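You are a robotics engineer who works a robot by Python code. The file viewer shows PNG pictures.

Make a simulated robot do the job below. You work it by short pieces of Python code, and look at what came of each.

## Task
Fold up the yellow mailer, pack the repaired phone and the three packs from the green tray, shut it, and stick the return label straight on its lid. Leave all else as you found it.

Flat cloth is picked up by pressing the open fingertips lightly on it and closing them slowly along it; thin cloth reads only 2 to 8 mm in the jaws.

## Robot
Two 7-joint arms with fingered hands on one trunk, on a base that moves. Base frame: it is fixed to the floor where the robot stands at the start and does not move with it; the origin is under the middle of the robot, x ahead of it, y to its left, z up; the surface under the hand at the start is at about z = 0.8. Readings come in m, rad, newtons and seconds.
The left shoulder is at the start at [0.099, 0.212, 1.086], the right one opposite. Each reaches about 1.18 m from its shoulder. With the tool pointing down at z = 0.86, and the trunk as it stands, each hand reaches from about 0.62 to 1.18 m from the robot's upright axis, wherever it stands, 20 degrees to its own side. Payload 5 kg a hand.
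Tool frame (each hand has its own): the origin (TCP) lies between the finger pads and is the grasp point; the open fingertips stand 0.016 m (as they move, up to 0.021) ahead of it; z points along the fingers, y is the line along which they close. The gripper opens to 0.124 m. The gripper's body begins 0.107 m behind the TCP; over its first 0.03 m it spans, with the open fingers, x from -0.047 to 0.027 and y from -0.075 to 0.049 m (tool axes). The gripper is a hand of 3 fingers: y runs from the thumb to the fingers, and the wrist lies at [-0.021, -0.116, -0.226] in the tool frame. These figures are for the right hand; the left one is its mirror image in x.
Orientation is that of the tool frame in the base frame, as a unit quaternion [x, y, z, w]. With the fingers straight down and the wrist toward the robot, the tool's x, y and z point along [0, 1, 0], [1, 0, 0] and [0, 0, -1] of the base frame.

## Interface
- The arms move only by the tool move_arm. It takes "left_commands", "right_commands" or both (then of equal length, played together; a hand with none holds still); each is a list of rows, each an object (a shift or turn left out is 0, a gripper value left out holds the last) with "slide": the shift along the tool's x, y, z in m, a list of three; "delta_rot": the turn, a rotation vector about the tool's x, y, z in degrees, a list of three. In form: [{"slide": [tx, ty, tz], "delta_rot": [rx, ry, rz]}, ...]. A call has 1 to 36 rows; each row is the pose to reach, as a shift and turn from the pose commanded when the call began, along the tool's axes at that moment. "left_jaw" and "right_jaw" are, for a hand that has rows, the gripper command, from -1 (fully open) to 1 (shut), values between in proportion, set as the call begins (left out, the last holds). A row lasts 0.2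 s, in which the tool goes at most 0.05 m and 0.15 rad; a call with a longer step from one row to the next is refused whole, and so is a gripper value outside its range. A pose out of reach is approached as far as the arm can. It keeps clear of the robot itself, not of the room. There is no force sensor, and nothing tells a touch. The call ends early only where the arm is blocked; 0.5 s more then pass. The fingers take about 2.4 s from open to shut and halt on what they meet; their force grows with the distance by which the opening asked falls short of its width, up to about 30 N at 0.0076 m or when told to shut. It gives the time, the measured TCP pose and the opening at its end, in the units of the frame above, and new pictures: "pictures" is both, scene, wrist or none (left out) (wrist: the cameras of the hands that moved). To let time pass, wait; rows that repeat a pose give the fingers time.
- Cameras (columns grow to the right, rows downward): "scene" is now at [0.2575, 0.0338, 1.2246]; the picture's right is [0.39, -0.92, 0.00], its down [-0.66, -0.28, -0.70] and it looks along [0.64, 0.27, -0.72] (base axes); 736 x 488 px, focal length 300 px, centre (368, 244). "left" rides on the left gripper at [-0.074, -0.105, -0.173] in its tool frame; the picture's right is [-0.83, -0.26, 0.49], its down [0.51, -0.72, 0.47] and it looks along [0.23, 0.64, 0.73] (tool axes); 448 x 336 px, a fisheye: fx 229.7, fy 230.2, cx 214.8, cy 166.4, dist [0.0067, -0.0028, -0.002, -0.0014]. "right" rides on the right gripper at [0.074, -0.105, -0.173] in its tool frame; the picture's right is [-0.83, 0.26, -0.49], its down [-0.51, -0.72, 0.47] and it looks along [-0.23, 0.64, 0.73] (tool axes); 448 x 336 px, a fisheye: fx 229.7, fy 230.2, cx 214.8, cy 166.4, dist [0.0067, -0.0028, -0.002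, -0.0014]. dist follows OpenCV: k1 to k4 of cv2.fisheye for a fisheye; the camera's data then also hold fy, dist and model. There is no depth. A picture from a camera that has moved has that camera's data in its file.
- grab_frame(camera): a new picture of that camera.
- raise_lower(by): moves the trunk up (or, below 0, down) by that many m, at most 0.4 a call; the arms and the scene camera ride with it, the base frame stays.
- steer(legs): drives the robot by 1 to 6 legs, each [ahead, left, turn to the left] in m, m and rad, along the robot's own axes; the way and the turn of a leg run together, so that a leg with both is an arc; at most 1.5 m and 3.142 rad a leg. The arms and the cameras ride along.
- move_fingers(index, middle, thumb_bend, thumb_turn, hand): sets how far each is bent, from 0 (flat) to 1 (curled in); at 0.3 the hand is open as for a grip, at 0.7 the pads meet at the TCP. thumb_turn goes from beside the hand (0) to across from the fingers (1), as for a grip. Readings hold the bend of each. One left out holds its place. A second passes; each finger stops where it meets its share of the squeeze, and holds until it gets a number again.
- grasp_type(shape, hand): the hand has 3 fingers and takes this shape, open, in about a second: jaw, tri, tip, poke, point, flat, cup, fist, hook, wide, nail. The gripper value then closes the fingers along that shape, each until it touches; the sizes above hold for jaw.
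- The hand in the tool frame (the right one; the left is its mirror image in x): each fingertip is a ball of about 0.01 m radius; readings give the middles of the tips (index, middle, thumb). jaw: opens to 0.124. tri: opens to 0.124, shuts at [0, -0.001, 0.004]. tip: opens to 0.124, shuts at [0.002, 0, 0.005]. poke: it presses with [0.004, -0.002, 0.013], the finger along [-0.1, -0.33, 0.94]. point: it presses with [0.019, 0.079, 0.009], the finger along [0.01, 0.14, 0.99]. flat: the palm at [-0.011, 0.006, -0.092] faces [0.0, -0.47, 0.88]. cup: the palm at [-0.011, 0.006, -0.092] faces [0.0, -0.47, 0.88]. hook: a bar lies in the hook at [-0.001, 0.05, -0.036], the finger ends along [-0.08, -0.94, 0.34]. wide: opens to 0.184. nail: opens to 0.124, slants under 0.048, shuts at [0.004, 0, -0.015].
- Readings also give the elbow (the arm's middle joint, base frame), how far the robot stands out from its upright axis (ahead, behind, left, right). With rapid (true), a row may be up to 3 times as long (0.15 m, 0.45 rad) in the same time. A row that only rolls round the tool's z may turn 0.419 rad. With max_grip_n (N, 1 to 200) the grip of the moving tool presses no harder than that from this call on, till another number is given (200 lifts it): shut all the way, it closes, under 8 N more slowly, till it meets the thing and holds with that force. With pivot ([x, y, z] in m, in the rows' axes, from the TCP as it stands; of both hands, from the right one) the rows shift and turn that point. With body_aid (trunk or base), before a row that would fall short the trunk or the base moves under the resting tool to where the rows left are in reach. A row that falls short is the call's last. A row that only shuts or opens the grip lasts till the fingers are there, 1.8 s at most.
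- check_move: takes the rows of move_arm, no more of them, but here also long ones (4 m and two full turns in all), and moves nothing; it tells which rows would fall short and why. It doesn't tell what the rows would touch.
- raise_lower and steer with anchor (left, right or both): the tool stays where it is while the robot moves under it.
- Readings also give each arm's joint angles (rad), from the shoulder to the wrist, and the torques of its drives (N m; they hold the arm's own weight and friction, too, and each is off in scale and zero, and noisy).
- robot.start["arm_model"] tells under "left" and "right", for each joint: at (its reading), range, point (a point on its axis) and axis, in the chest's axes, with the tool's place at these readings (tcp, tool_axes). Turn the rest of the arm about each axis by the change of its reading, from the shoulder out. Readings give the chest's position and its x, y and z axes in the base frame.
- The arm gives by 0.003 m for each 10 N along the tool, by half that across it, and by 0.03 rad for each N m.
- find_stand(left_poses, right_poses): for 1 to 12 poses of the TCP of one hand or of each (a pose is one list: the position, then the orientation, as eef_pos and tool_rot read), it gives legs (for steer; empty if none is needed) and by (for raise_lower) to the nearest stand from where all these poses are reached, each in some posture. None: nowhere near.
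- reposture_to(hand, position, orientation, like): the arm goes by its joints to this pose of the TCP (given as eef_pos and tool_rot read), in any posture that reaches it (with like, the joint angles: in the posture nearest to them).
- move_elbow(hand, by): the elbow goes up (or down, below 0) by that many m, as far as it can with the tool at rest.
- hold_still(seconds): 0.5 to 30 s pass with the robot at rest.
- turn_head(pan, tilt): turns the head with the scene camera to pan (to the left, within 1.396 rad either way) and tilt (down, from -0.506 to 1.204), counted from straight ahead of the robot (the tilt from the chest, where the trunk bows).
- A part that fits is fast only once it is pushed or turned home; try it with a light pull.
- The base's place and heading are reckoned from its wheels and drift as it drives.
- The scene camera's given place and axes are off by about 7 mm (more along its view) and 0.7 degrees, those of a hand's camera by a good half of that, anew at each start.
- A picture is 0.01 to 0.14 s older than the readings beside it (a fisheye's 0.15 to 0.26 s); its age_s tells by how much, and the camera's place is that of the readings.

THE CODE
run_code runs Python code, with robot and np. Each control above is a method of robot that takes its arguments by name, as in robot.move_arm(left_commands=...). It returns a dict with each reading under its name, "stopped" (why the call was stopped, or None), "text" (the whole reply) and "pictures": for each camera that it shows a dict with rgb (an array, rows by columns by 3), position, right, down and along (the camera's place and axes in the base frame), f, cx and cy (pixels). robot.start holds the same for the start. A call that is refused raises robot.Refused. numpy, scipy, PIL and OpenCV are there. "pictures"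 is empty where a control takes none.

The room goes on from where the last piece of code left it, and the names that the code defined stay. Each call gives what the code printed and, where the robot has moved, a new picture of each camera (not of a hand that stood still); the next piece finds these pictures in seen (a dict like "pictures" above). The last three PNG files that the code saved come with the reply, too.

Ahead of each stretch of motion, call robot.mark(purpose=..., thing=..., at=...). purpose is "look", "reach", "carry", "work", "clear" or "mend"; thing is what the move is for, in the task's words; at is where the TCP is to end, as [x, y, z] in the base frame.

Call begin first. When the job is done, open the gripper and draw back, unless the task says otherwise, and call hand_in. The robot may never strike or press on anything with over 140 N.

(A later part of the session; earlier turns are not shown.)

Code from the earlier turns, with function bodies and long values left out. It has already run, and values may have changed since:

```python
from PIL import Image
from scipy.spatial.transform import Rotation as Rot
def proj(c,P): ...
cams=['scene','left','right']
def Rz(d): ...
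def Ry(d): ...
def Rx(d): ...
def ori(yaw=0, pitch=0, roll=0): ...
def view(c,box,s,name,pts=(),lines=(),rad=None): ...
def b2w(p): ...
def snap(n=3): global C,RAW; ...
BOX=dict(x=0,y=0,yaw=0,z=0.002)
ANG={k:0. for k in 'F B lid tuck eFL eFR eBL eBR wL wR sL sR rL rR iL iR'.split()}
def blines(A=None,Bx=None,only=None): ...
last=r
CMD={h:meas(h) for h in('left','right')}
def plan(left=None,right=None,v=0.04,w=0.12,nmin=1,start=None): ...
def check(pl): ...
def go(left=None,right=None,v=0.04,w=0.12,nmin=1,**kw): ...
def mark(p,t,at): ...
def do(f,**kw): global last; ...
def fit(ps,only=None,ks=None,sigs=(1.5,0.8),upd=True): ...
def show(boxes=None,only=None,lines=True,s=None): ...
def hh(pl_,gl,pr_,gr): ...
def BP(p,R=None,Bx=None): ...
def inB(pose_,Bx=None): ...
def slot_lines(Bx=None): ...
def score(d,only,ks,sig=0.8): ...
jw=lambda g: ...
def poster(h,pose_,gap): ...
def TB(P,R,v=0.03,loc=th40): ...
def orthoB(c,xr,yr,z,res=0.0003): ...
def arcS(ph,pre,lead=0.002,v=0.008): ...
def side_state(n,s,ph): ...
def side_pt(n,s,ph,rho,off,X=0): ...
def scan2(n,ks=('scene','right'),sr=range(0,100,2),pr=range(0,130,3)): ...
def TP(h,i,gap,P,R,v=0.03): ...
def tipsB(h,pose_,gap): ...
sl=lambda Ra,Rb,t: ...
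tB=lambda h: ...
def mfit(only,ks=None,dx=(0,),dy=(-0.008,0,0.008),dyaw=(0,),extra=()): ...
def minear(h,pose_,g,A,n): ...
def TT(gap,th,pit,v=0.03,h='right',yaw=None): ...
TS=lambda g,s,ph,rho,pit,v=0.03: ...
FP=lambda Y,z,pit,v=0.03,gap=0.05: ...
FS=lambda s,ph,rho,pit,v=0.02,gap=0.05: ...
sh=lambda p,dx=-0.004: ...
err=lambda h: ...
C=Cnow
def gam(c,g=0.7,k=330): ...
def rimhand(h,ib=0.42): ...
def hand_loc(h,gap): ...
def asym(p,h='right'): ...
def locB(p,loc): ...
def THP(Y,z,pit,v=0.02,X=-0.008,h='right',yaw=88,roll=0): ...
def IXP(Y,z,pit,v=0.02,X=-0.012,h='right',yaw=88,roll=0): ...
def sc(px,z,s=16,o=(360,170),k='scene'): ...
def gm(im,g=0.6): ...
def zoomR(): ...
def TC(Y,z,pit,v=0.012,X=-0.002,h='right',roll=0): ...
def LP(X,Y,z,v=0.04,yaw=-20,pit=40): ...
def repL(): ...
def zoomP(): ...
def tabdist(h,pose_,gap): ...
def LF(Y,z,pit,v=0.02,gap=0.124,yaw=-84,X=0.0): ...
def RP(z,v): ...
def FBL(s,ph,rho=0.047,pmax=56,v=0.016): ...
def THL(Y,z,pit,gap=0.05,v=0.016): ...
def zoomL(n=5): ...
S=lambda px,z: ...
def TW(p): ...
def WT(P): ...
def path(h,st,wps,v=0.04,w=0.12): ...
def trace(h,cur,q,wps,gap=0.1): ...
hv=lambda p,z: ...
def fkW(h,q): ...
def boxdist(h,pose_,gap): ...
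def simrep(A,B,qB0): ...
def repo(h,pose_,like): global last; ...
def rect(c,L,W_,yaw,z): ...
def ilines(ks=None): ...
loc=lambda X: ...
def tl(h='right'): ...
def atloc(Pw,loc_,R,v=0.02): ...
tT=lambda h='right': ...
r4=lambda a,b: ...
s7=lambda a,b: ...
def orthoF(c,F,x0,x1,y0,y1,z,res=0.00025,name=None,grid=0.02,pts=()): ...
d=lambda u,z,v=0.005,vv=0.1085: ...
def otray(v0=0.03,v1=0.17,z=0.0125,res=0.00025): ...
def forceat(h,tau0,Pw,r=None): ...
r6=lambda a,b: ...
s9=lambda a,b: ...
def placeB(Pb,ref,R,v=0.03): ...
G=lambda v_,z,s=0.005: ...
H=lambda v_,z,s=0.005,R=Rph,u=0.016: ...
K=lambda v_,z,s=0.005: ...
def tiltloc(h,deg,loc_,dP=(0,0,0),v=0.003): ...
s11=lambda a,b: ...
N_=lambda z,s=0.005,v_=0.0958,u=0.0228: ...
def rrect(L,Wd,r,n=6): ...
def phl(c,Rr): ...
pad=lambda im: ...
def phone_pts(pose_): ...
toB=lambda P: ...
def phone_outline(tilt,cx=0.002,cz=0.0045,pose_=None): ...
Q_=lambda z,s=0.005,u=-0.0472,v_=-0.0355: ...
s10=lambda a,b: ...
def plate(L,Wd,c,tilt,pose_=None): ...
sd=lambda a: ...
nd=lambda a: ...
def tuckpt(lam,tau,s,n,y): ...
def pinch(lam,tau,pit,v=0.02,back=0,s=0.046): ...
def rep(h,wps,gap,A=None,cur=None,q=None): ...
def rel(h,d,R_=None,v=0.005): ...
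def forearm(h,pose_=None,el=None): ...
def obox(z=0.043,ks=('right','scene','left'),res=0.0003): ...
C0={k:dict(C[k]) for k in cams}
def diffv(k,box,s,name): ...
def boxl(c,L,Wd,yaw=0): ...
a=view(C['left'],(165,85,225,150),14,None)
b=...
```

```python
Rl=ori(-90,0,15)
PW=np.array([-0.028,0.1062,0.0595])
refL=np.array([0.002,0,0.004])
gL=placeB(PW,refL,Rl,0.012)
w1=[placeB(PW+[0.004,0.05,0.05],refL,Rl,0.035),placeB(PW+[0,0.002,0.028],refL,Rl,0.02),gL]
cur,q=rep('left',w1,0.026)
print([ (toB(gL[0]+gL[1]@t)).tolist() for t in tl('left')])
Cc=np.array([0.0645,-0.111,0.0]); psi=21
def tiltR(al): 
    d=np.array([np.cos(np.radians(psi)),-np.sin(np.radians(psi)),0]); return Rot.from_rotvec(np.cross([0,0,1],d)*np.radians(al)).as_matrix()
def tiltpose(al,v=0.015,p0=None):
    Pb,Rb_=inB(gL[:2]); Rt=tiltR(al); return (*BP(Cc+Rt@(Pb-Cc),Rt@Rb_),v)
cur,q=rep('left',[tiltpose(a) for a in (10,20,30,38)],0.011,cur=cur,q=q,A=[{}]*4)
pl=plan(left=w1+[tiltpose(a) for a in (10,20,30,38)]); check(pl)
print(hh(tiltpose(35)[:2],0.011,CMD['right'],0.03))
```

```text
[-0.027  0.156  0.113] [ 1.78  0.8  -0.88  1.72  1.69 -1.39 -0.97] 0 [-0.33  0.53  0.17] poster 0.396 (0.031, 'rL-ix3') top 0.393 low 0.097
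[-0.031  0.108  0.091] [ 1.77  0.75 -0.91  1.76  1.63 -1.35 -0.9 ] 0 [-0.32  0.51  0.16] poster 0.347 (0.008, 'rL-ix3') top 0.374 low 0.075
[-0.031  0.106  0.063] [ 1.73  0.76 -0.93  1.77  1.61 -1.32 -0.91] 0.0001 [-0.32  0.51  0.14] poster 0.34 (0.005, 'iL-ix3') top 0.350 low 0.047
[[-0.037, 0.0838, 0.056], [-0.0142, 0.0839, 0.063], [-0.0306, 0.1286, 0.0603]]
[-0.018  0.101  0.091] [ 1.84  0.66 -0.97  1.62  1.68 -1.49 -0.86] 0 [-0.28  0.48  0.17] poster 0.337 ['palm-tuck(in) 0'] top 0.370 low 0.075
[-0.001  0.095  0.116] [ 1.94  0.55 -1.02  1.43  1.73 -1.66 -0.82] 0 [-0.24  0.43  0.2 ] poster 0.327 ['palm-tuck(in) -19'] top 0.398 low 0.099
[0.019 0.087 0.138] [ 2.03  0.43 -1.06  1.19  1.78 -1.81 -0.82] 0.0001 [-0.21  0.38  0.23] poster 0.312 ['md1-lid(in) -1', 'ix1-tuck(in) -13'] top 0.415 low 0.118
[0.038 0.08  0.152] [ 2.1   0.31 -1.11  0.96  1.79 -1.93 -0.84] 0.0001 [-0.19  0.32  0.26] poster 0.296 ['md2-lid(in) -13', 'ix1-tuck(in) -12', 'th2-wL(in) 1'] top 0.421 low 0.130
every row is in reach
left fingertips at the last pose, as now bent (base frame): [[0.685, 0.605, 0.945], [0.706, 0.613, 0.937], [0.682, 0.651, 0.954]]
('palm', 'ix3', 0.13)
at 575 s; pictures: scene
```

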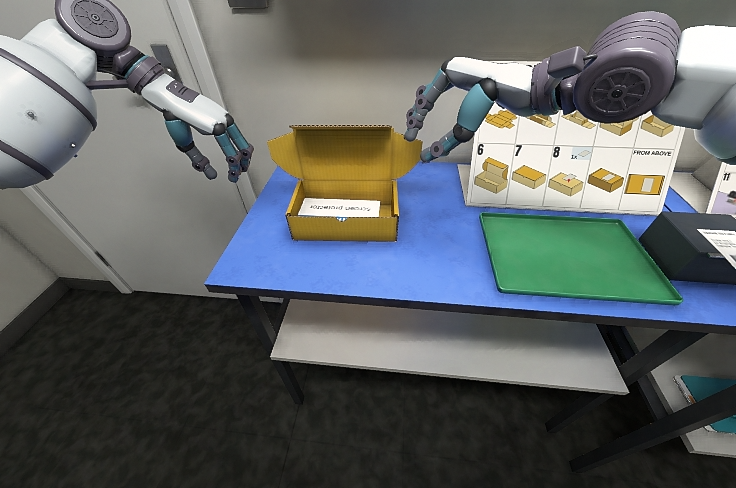

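```python
Rl=ori(-90,0,13); PW=np.array([-0.028,0.1062,0.0610])
gL=placeB(PW,refL,Rl,0.009)
w1=[placeB(PW+[0.004,0.05,0.05],refL,Rl,0.035),placeB(PW+[0,0.002,0.028],refL,Rl,0.02),gL]
mark('mend','yellow mailer (tip it so the contents slide clear of the walls)',gL[0])
go(left=w1,quiet=True); print(tB('left').tolist(),(err('left')*1000).round(1))
go(left=[gL],lj=1,max_grip_n=200,quiet=True); print(tB('left').tolist(),(err('left')*1000).round(1),last['left_finger_gap'])
snap(3); show(boxes={'scene':(230,80,440,260),'left':(100,80,330,300),'right':(30,100,300,336)},only=['F','rL','rR'])
```

```text
[[-0.0366, 0.0822, 0.0568], [-0.0136, 0.0823, 0.063], [-0.03, 0.127, 0.0609]] [ 0.4 -1.7 -0.9]
[[-0.0446, 0.096, 0.0565], [-0.0132, 0.0939, 0.0643], [-0.032, 0.1184, 0.0599]] [ 0.9 -1.6 -0.4] 0.0047
at 579 s; pictures: scene, left, a.png, b.png, c.png
```

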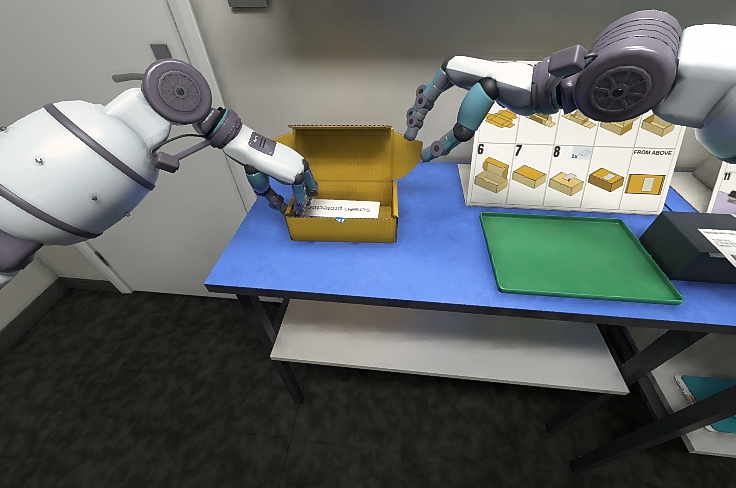

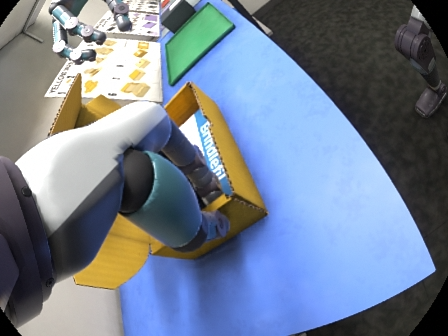

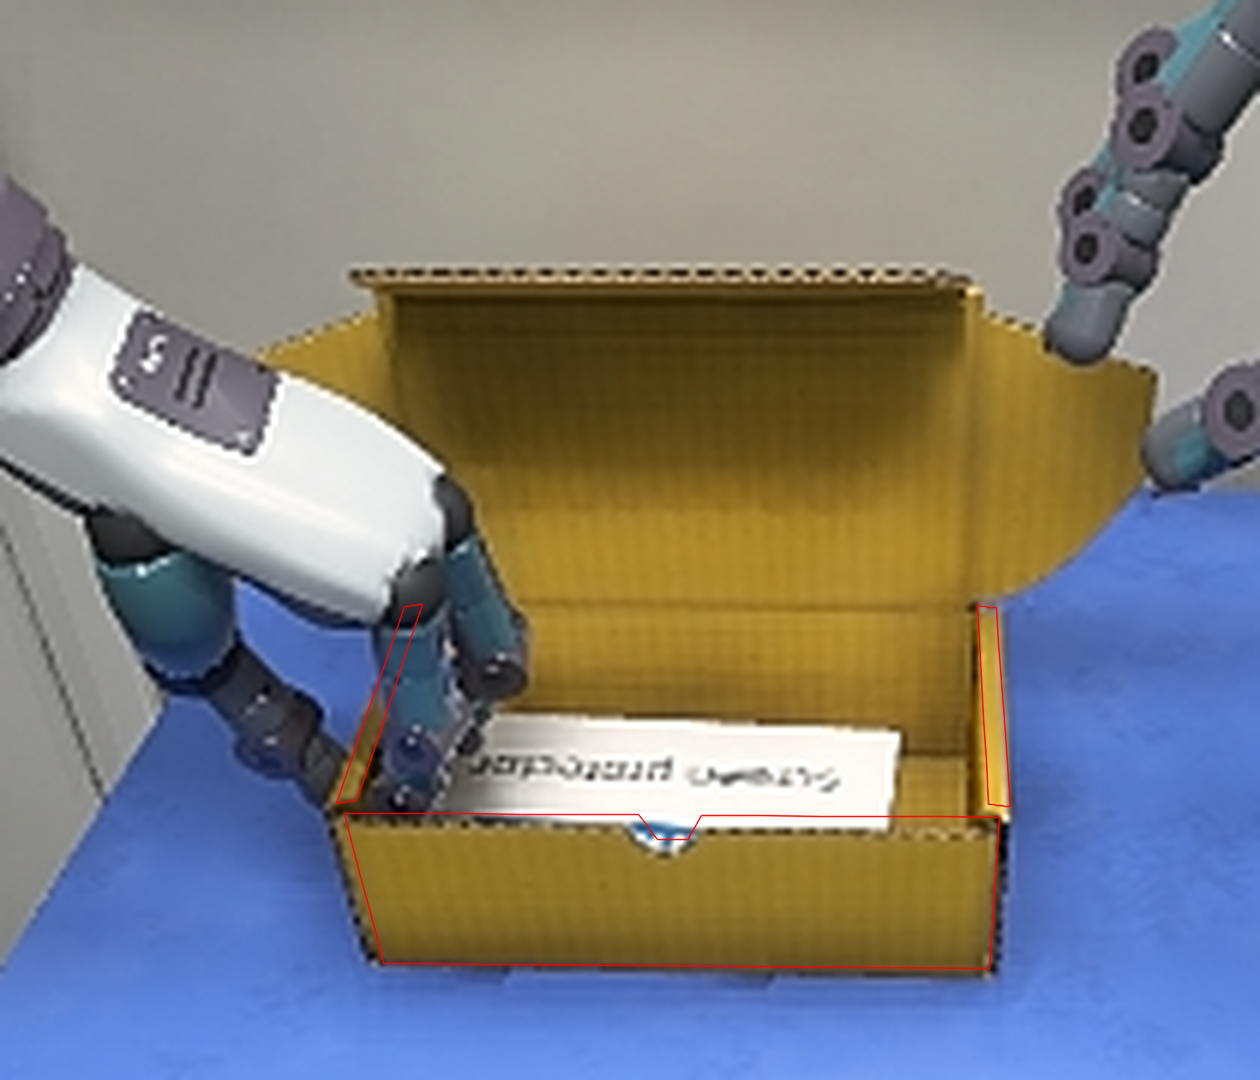

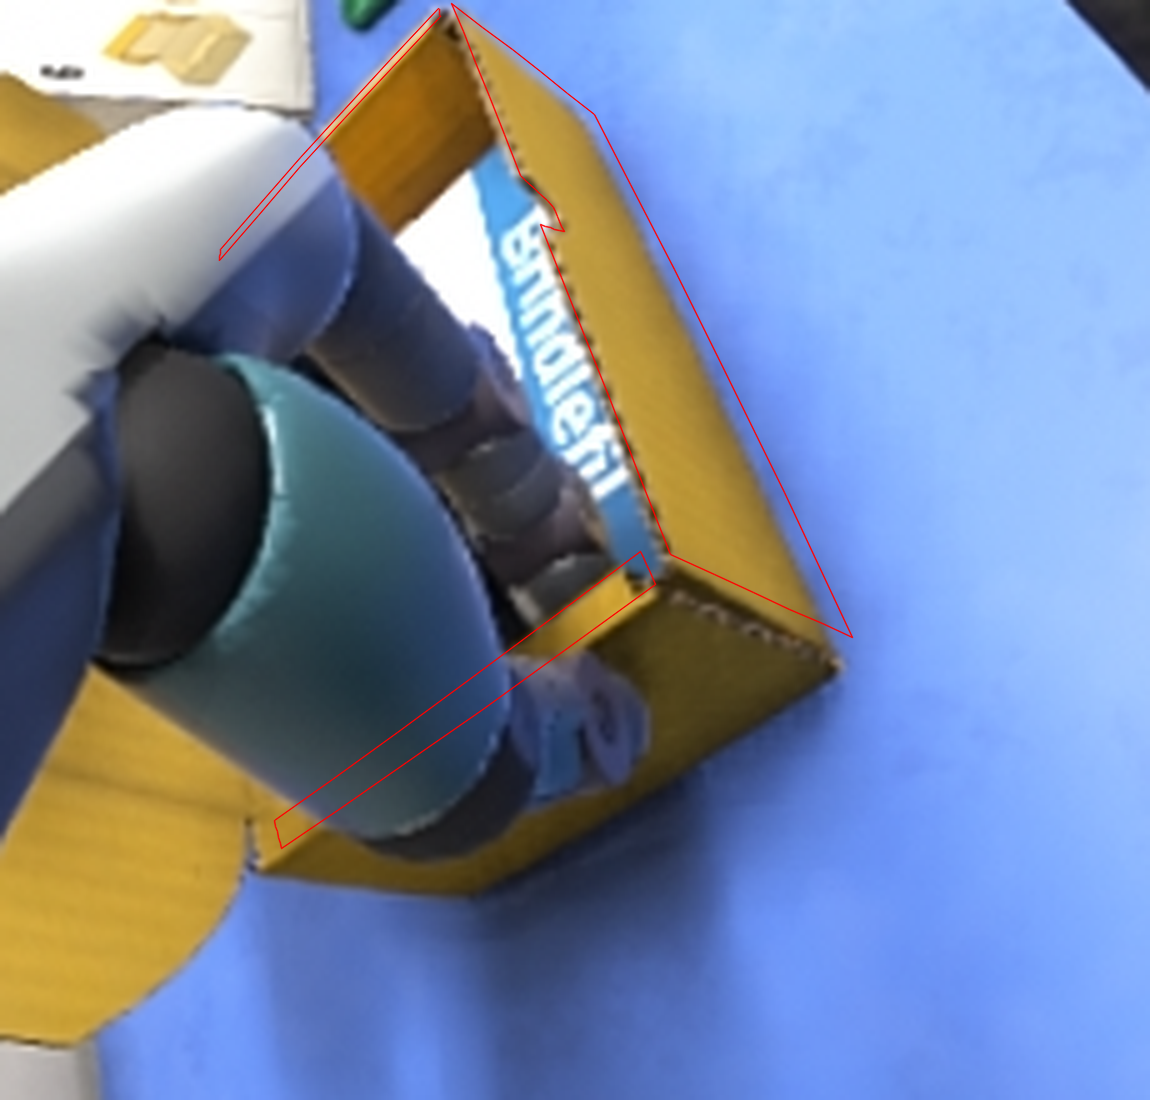

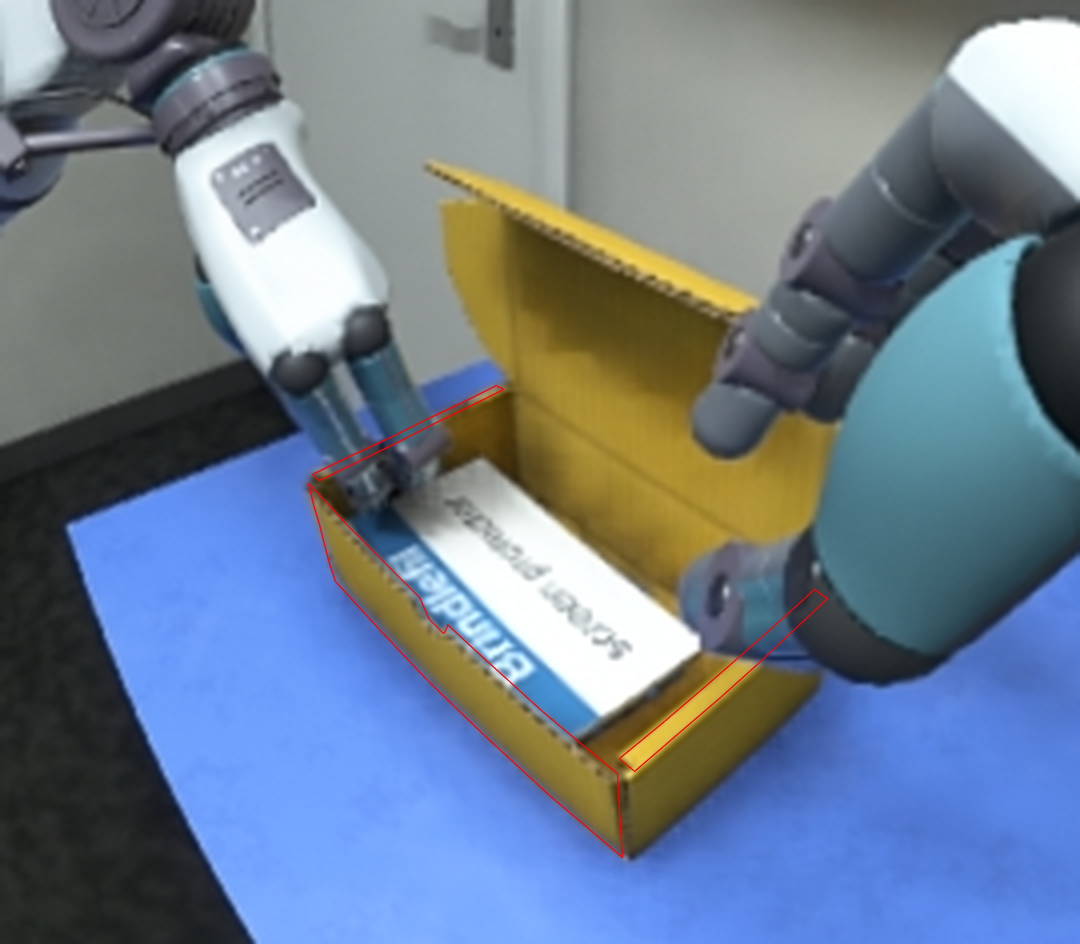

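```python
def tiltB(al):
    Rt=tiltR(al); Q=Rz(BOX['yaw'])@Rt; O=BP(Cc+Rt@(np.array([0,0,0.0])-Cc))[0]
    y,p,r=Rot.from_matrix(Q).as_euler('ZYX',degrees=True); o=O+Q@[0,0,0.003]
    return (Q,O),dict(x=o[0],y=o[1],z=o[2],yaw=y,pitch=p,roll=r)
print(Ry(10).round(2),Rx(10).round(2))
def tview(al):
    F,Bx=tiltB(al); snap(3)
    L=blines(None,Bx,only=['F','rL','rR','lid'])
    view(C['scene'],(230,60,460,260),6,'a.png',lines=L); view(C['right'],(30,100,300,336),4,'c.png',lines=L); view(C['left'],(100,60,330,300),4,'b.png',lines=L)
go(left=[tiltpose(a,0.01) for a in (3,8,13,18,22)],w=0.05,quiet=True); print((err('left')*1000).round(1),last['left_finger_gap'],tl('left').tolist())
tview(22)
```

```text
[[ 0.98  0.    0.17]
 [ 0.    1.    0.  ]
 [-0.17  0.    0.98]] [[ 1.    0.    0.  ]
 [ 0.    0.98 -0.17]
 [ 0.    0.17  0.98]]
[-0.3 -2.4 -1.3] 0.0041 [[-0.0097, 0.0069, 0.0043], [0.0158, 0.0117, 0.0053], [0.0009, -0.0152, 0.0029]]
at 581 s; pictures: scene, left, a.png, c.png, b.png
```

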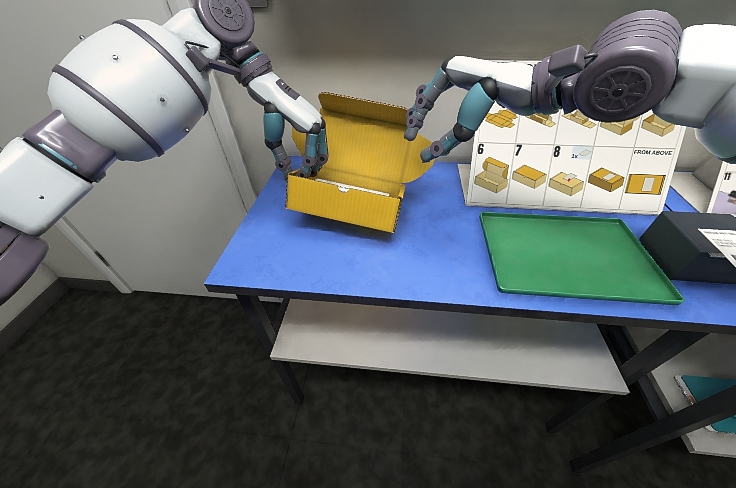

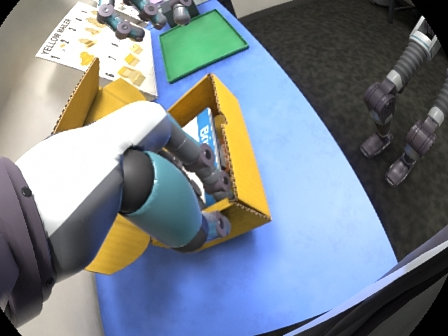

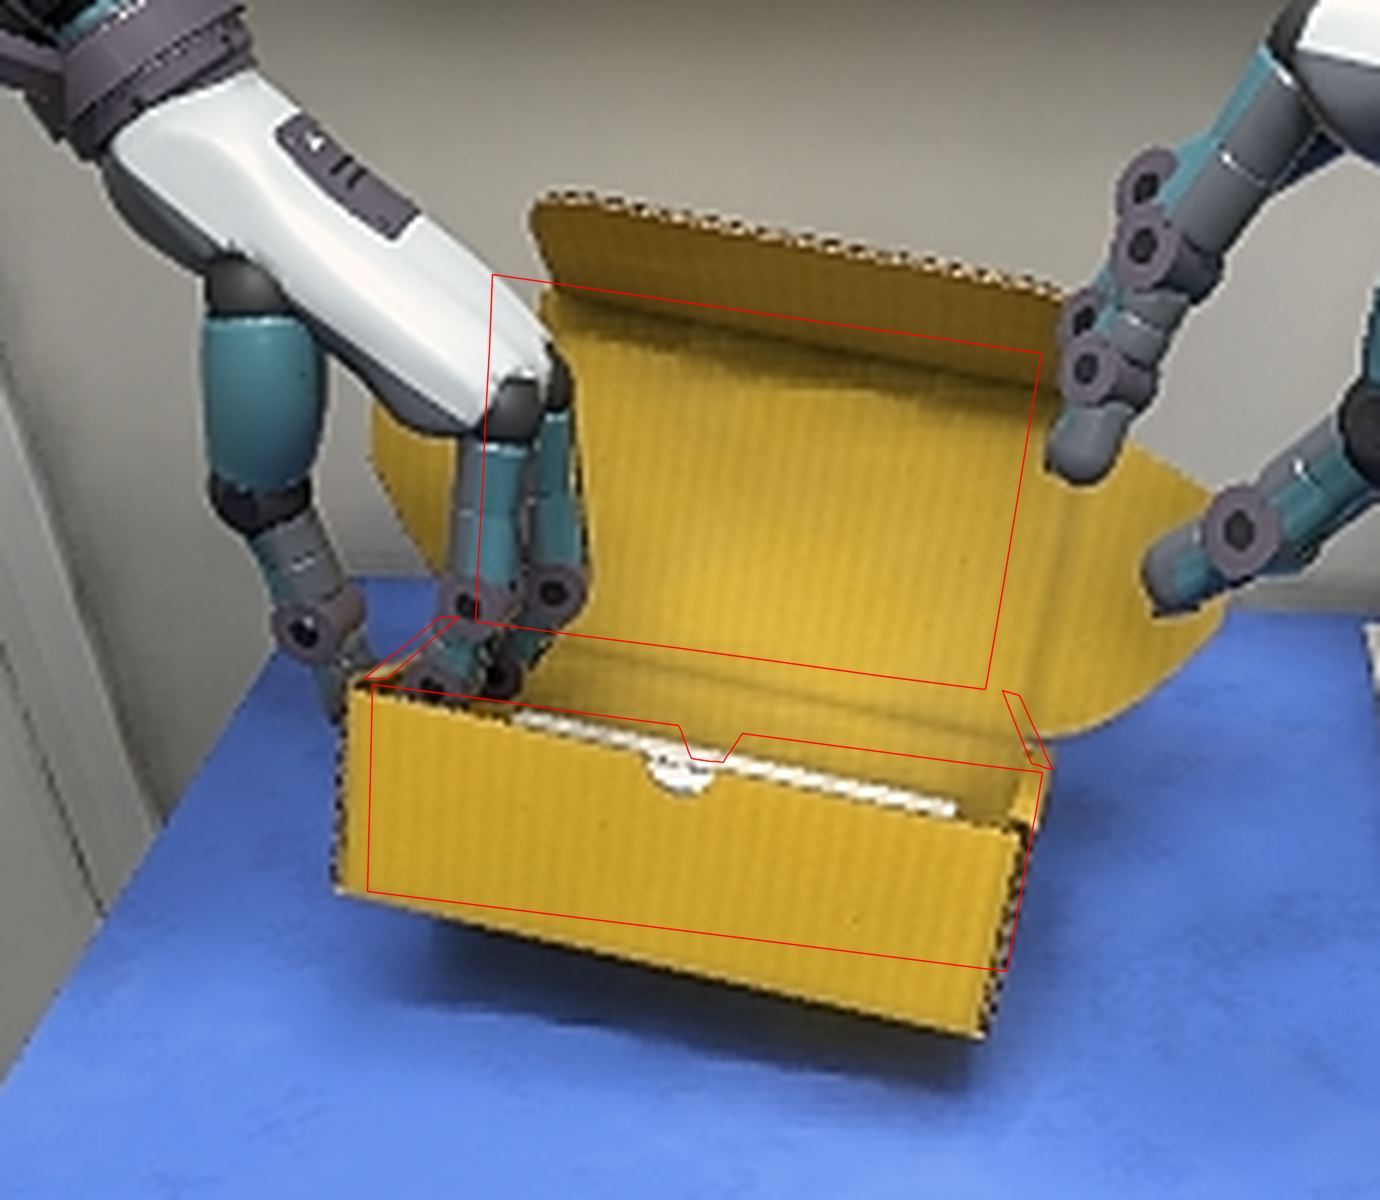

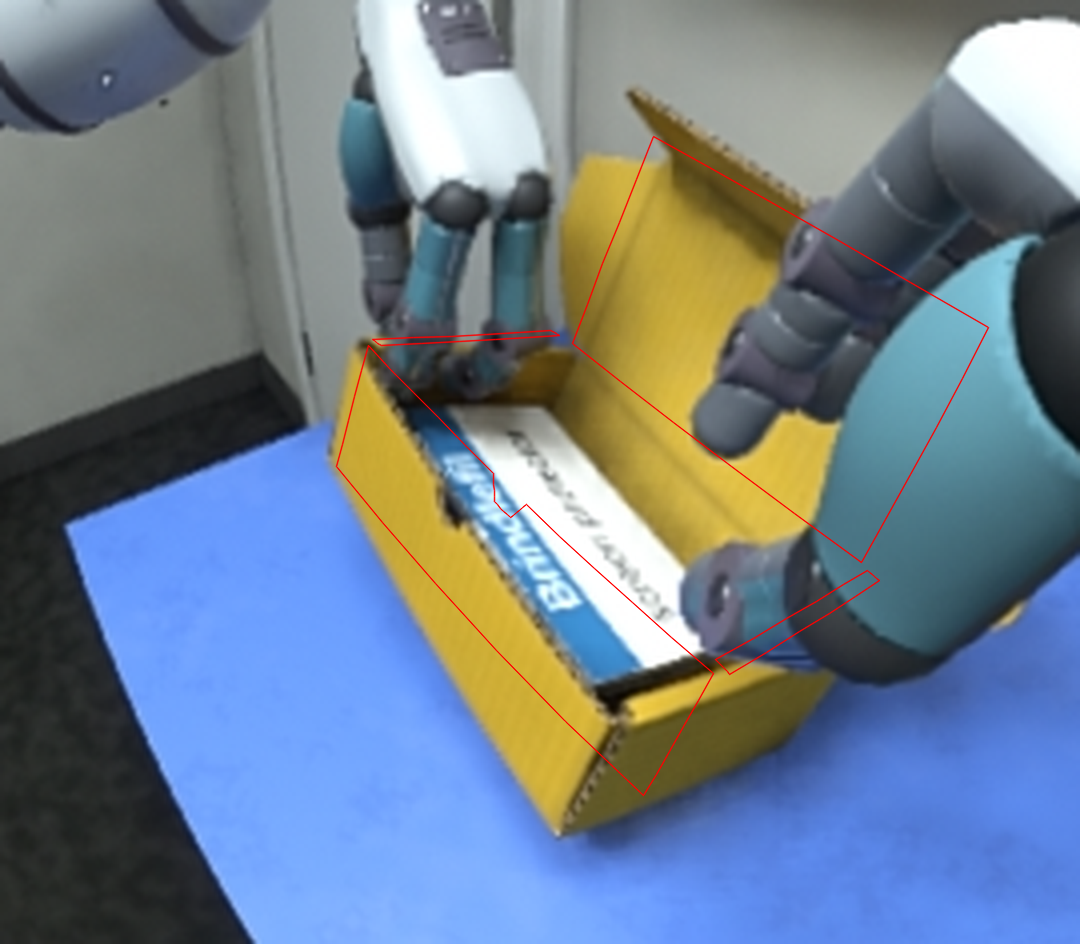

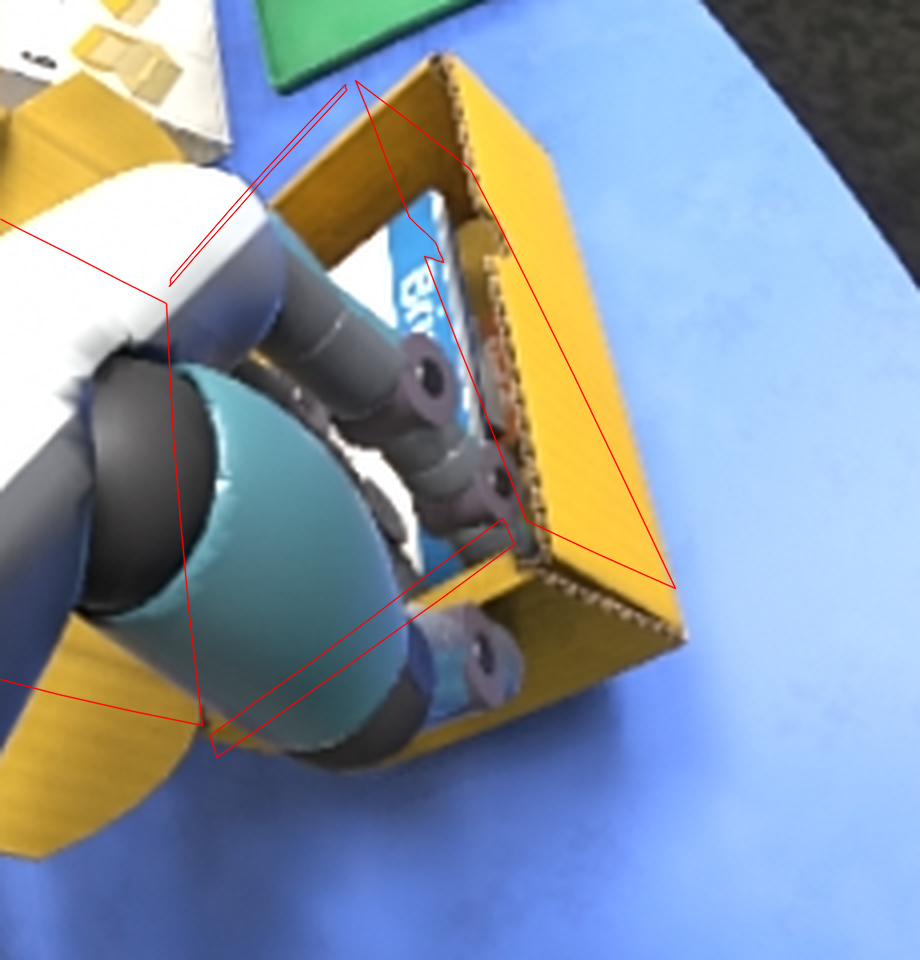

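```python
BOX0=dict(BOX)
from scipy.optimize import least_squares
# hand-picked corners: scene (crop 230,60,x6), right (30,100,x4), left (100,60,x4)
obs=[('scene',(230+338/6,60+890/6),(-0.0645,0.1115,0)),('scene',(230+985/6,60+1038/6),(-0.0645,-0.1115,0)),('scene',(230+1030/6,60+828/6),(-0.0645,-0.111,0.0705)),('scene',(230+350/6,60+682/6),(-0.0645,0.111,0.0705)),
     ('right',(30+560/4,100+833/4),(-0.0645,-0.1115,0)),('right',(30+628/4,100+722/4),(-0.0645,-0.111,0.0705)),('right',(30+358/4,100+343/4),(-0.0645,0.111,0.0705)),('right',(30+330/4,100+458/4),(-0.0645,0.1115,0)),('right',(30+783/4,100+745/4),(0.0645,-0.1115,0)),('right',(30+597/4,100+155/4),(0.060,0.155,0.1625)),
     ('left',(100+686/4,60+638/4),(-0.0645,0.1115,0)),('left',(100+445/4,60+54/4),(-0.0645,-0.111,0.0705)),('left',(100+550/4,60+157/4),(-0.0645,-0.1115,0)),('left',(100+38/4,60+858/4),(0.062,0.155,0.1625)),('scene',(230+1043/6,60+735/6),(0.062,-0.096,0.0695))]
def res_(x):
    Q=Rz(x[3])@Ry(x[4])@Rx(x[5]); return np.concatenate([proj(C[k],Q@np.array(p)+x[:3])-uv for k,uv,p in obs])
r=least_squares(res_,[0.04,0,0.04,-12,20,8],loss='soft_l1',x_scale=[.001]*3+[1]*3); x=r.x; print(x.round(4),np.abs(r.fun).round(1))
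Q=Rz(x[3])@Ry(x[4])@Rx(x[5]); O=x[:3]; g_=Q.T@[0,0,-1]; print('slope',np.degrees(np.arccos(-g_[2])).round(1),'dir',np.degrees(np.arctan2(g_[1],g_[0])).round(1),'corner z',(Q@Cc+O).round(4))
Image.fromarray(gm(np.vstack([orthoF(C[k],(Q,O),-0.075,0.075,-0.115,0.115,0.043,0.0003,grid=0.01) for k in ('right','left','scene')]),0.8)).save('a.png')
```

```text
[  0.0247  -0.0003   0.0313 -14.9231  22.1674   5.9507] [ 3.   2.4  0.3  1.2  0.7  0.5  3.1  1.7  0.5  1.3  0.7  1.3  1.5  1.   0.2  0.4  2.1  0.3  0.6  2.3  1.2  5.8  3.1  0.9  0.4  1.8 34.8  3.3  5.5  1.4]
slope 22.9 dir -14.3 corner z [ 0.0498 -0.1213 -0.0037]
at 581 s; pictures: a.png
```

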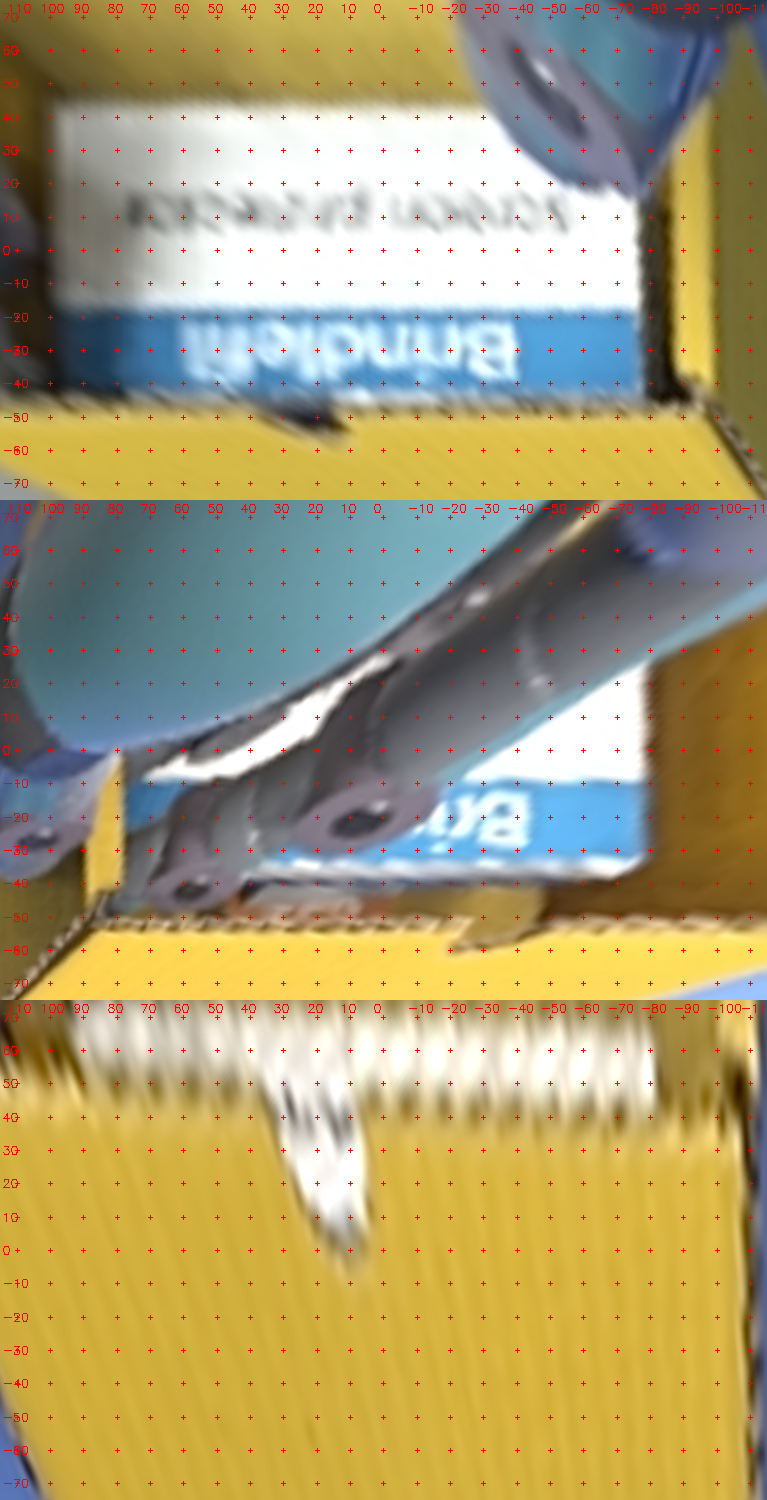

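```python
o_=O+Q@[0,0,0.003]; BOX.update(x=o_[0],y=o_[1],z=o_[2],yaw=x[3],pitch=x[4],roll=x[5])
snap(4)
for i in range(2): print(fit(['x','y','z','yaw','pitch','roll'],['F','sL','sR','rR','lid','wR','tuck'],None,sigs=(2.5,1.5,0.8)))
def boxF():
    Q=Rz(BOX['yaw'])@Ry(BOX['pitch'])@Rx(BOX['roll']); O=np.array([BOX['x'],BOX['y'],BOX['z']])-Q@[0,0,0.003]; g_=Q.T@[0,0,-1]
    print('slope',np.degrees(np.arccos(-g_[2])).round(1),'dir',np.degrees(np.arctan2(g_[1],g_[0])).round(1),'corner',(Q@Cc+O).round(4)); return Q,O
Q,O=boxF()
Image.fromarray(gm(np.vstack([orthoF(C[k],(Q,O),-0.075,0.075,-0.115,0.115,0.043,0.0003,grid=0.01) for k in ('right','left','scene')]),0.8)).save('a.png')
L=blines(only=['F','rL','rR','lid','sR','sL'])
a=view(C['scene'],(260,80,440,250),5,None,lines=L); b=view(C['right'],(90,110,290,323),4,None,lines=L)[:850]; Image.fromarray(np.hstack([a,b])).save('b.png'); view(C['left'],(100,60,330,300),4,'c.png',lines=L)
```

```text
{'x': 0.0206, 'y': -0.0012, 'z': 0.037, 'yaw': -14.4573, 'pitch': 21.9719, 'roll': 7.5999}
{'x': 0.021, 'y': -0.0014, 'z': 0.0402, 'yaw': -14.2183, 'pitch': 20.3137, 'roll': 8.3981}
slope 21.9 dir -21.5 corner [ 0.0463 -0.1206 -0.0002]
at 581 s; pictures: a.png, b.png, c.png
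```

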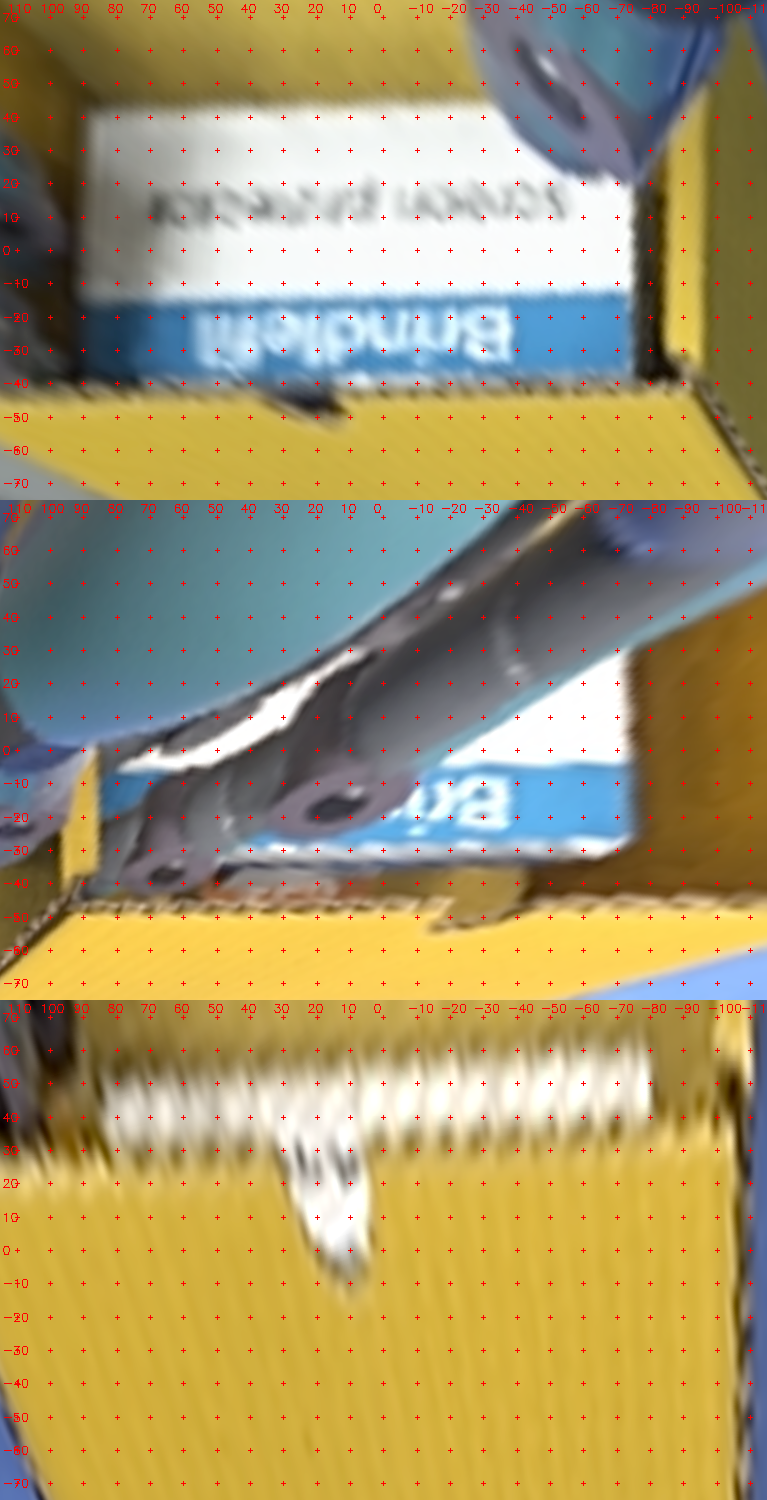

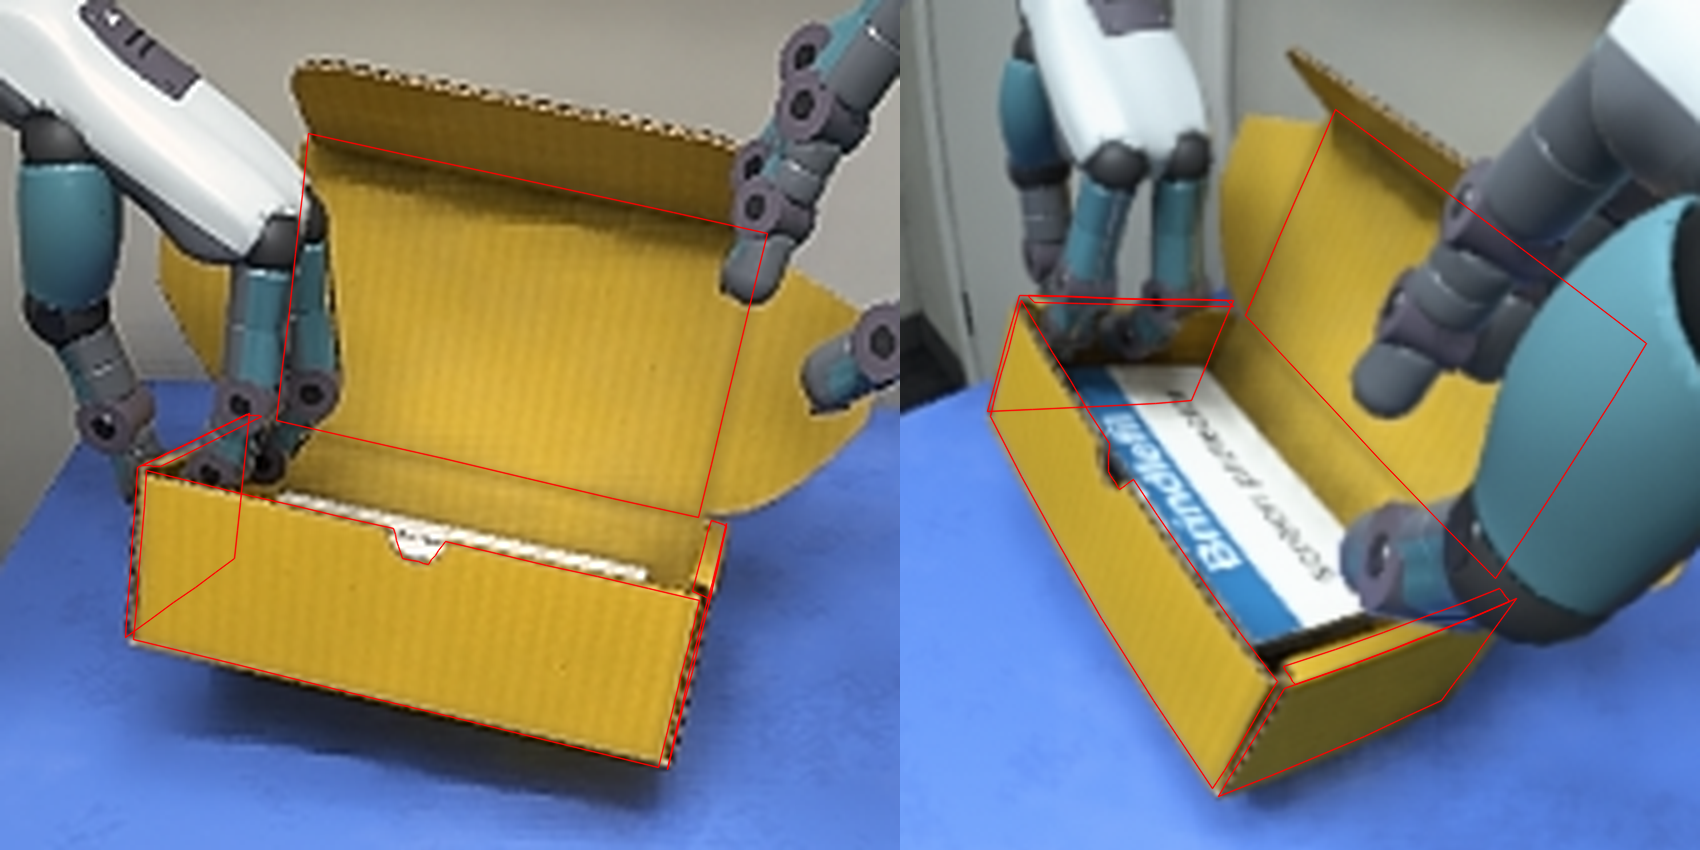

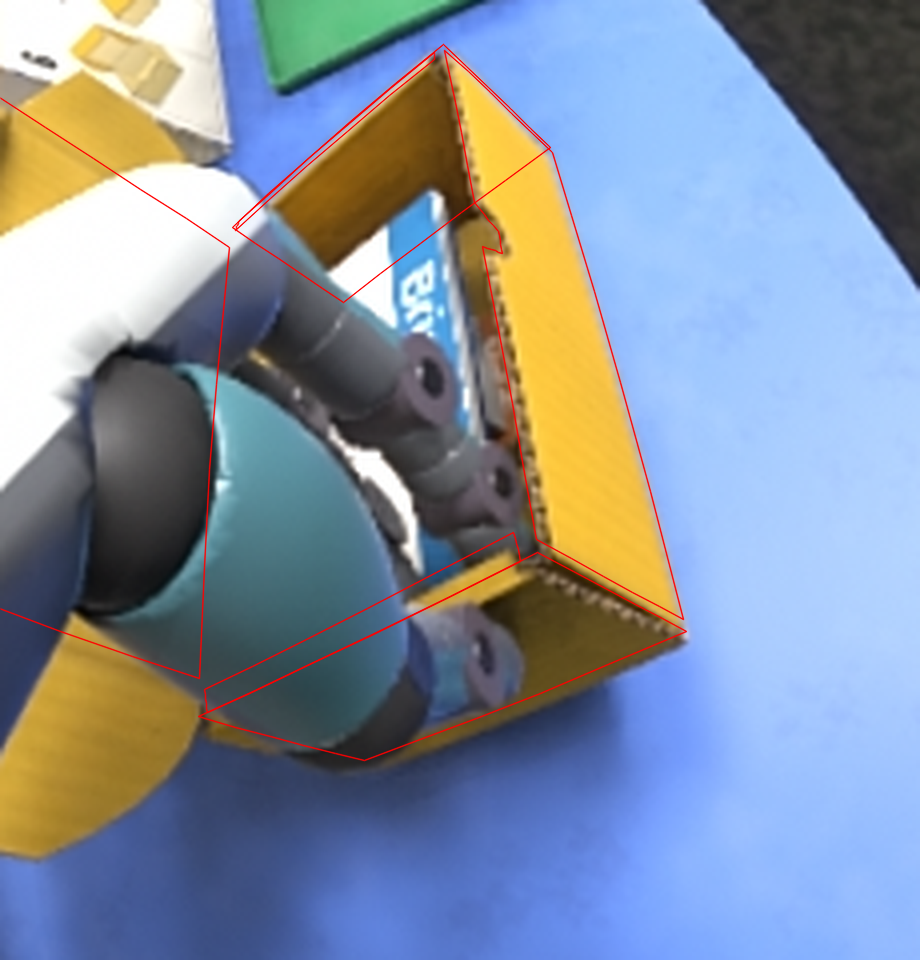

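```python
Pc,Rc=CMD['left']; Cw=Q@Cc+O; ax=Rz(BOX['yaw'])@[1,0,0]
Rr_=Rot.from_rotvec(ax*np.radians(3.5)).as_matrix()
go(left=[(Cw+Rr_@(Pc-Cw),Rr_@Rc,0.004)],quiet=True); do('hold_still',seconds=0.8); print(tl('left').tolist())
BOX['roll']+=3.5; BOX['z']+=0.0065; snap(4)
for i in range(2): print(fit(['x','y','z','yaw','pitch','roll'],['F','sL','sR','rR','lid','wR','tuck'],None,sigs=(2.5,1.5,0.8)))
Q,O=boxF()
Image.fromarray(gm(np.vstack([orthoF(C[k],(Q,O),-0.075,0.075,-0.115,0.115,0.043,0.0003,grid=0.01) for k in ('right','left','scene')]),0.8)).save('a.png')
L=blines(only=['F','rL','rR','lid','sR','sL'])
a=view(C['scene'],(260,80,440,250),5,None,lines=L); b=view(C['right'],(90,110,290,323),4,None,lines=L)[:850]; Image.fromarray(np.hstack([a,b])).save('b.png'); view(C['left'],(100,60,330,300),4,'c.png',lines=L)
```

```text
[[-0.0078, 0.0076, 0.004], [0.0162, 0.0119, 0.0038], [0.0016, -0.0149, 0.0033]]
{'x': 0.0254, 'y': -0.0038, 'z': 0.0415, 'yaw': -11.8504, 'pitch': 22.5711, 'roll': 11.4527}
{'x': 0.025, 'y': -0.0039, 'z': 0.0438, 'yaw': -11.6199, 'pitch': 22.0639, 'roll': 11.4778}
slope 24.7 dir -26.1 corner [ 0.0526 -0.12   -0.0036]
at 583 s; pictures: scene, left, a.png, b.png, c.png
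```

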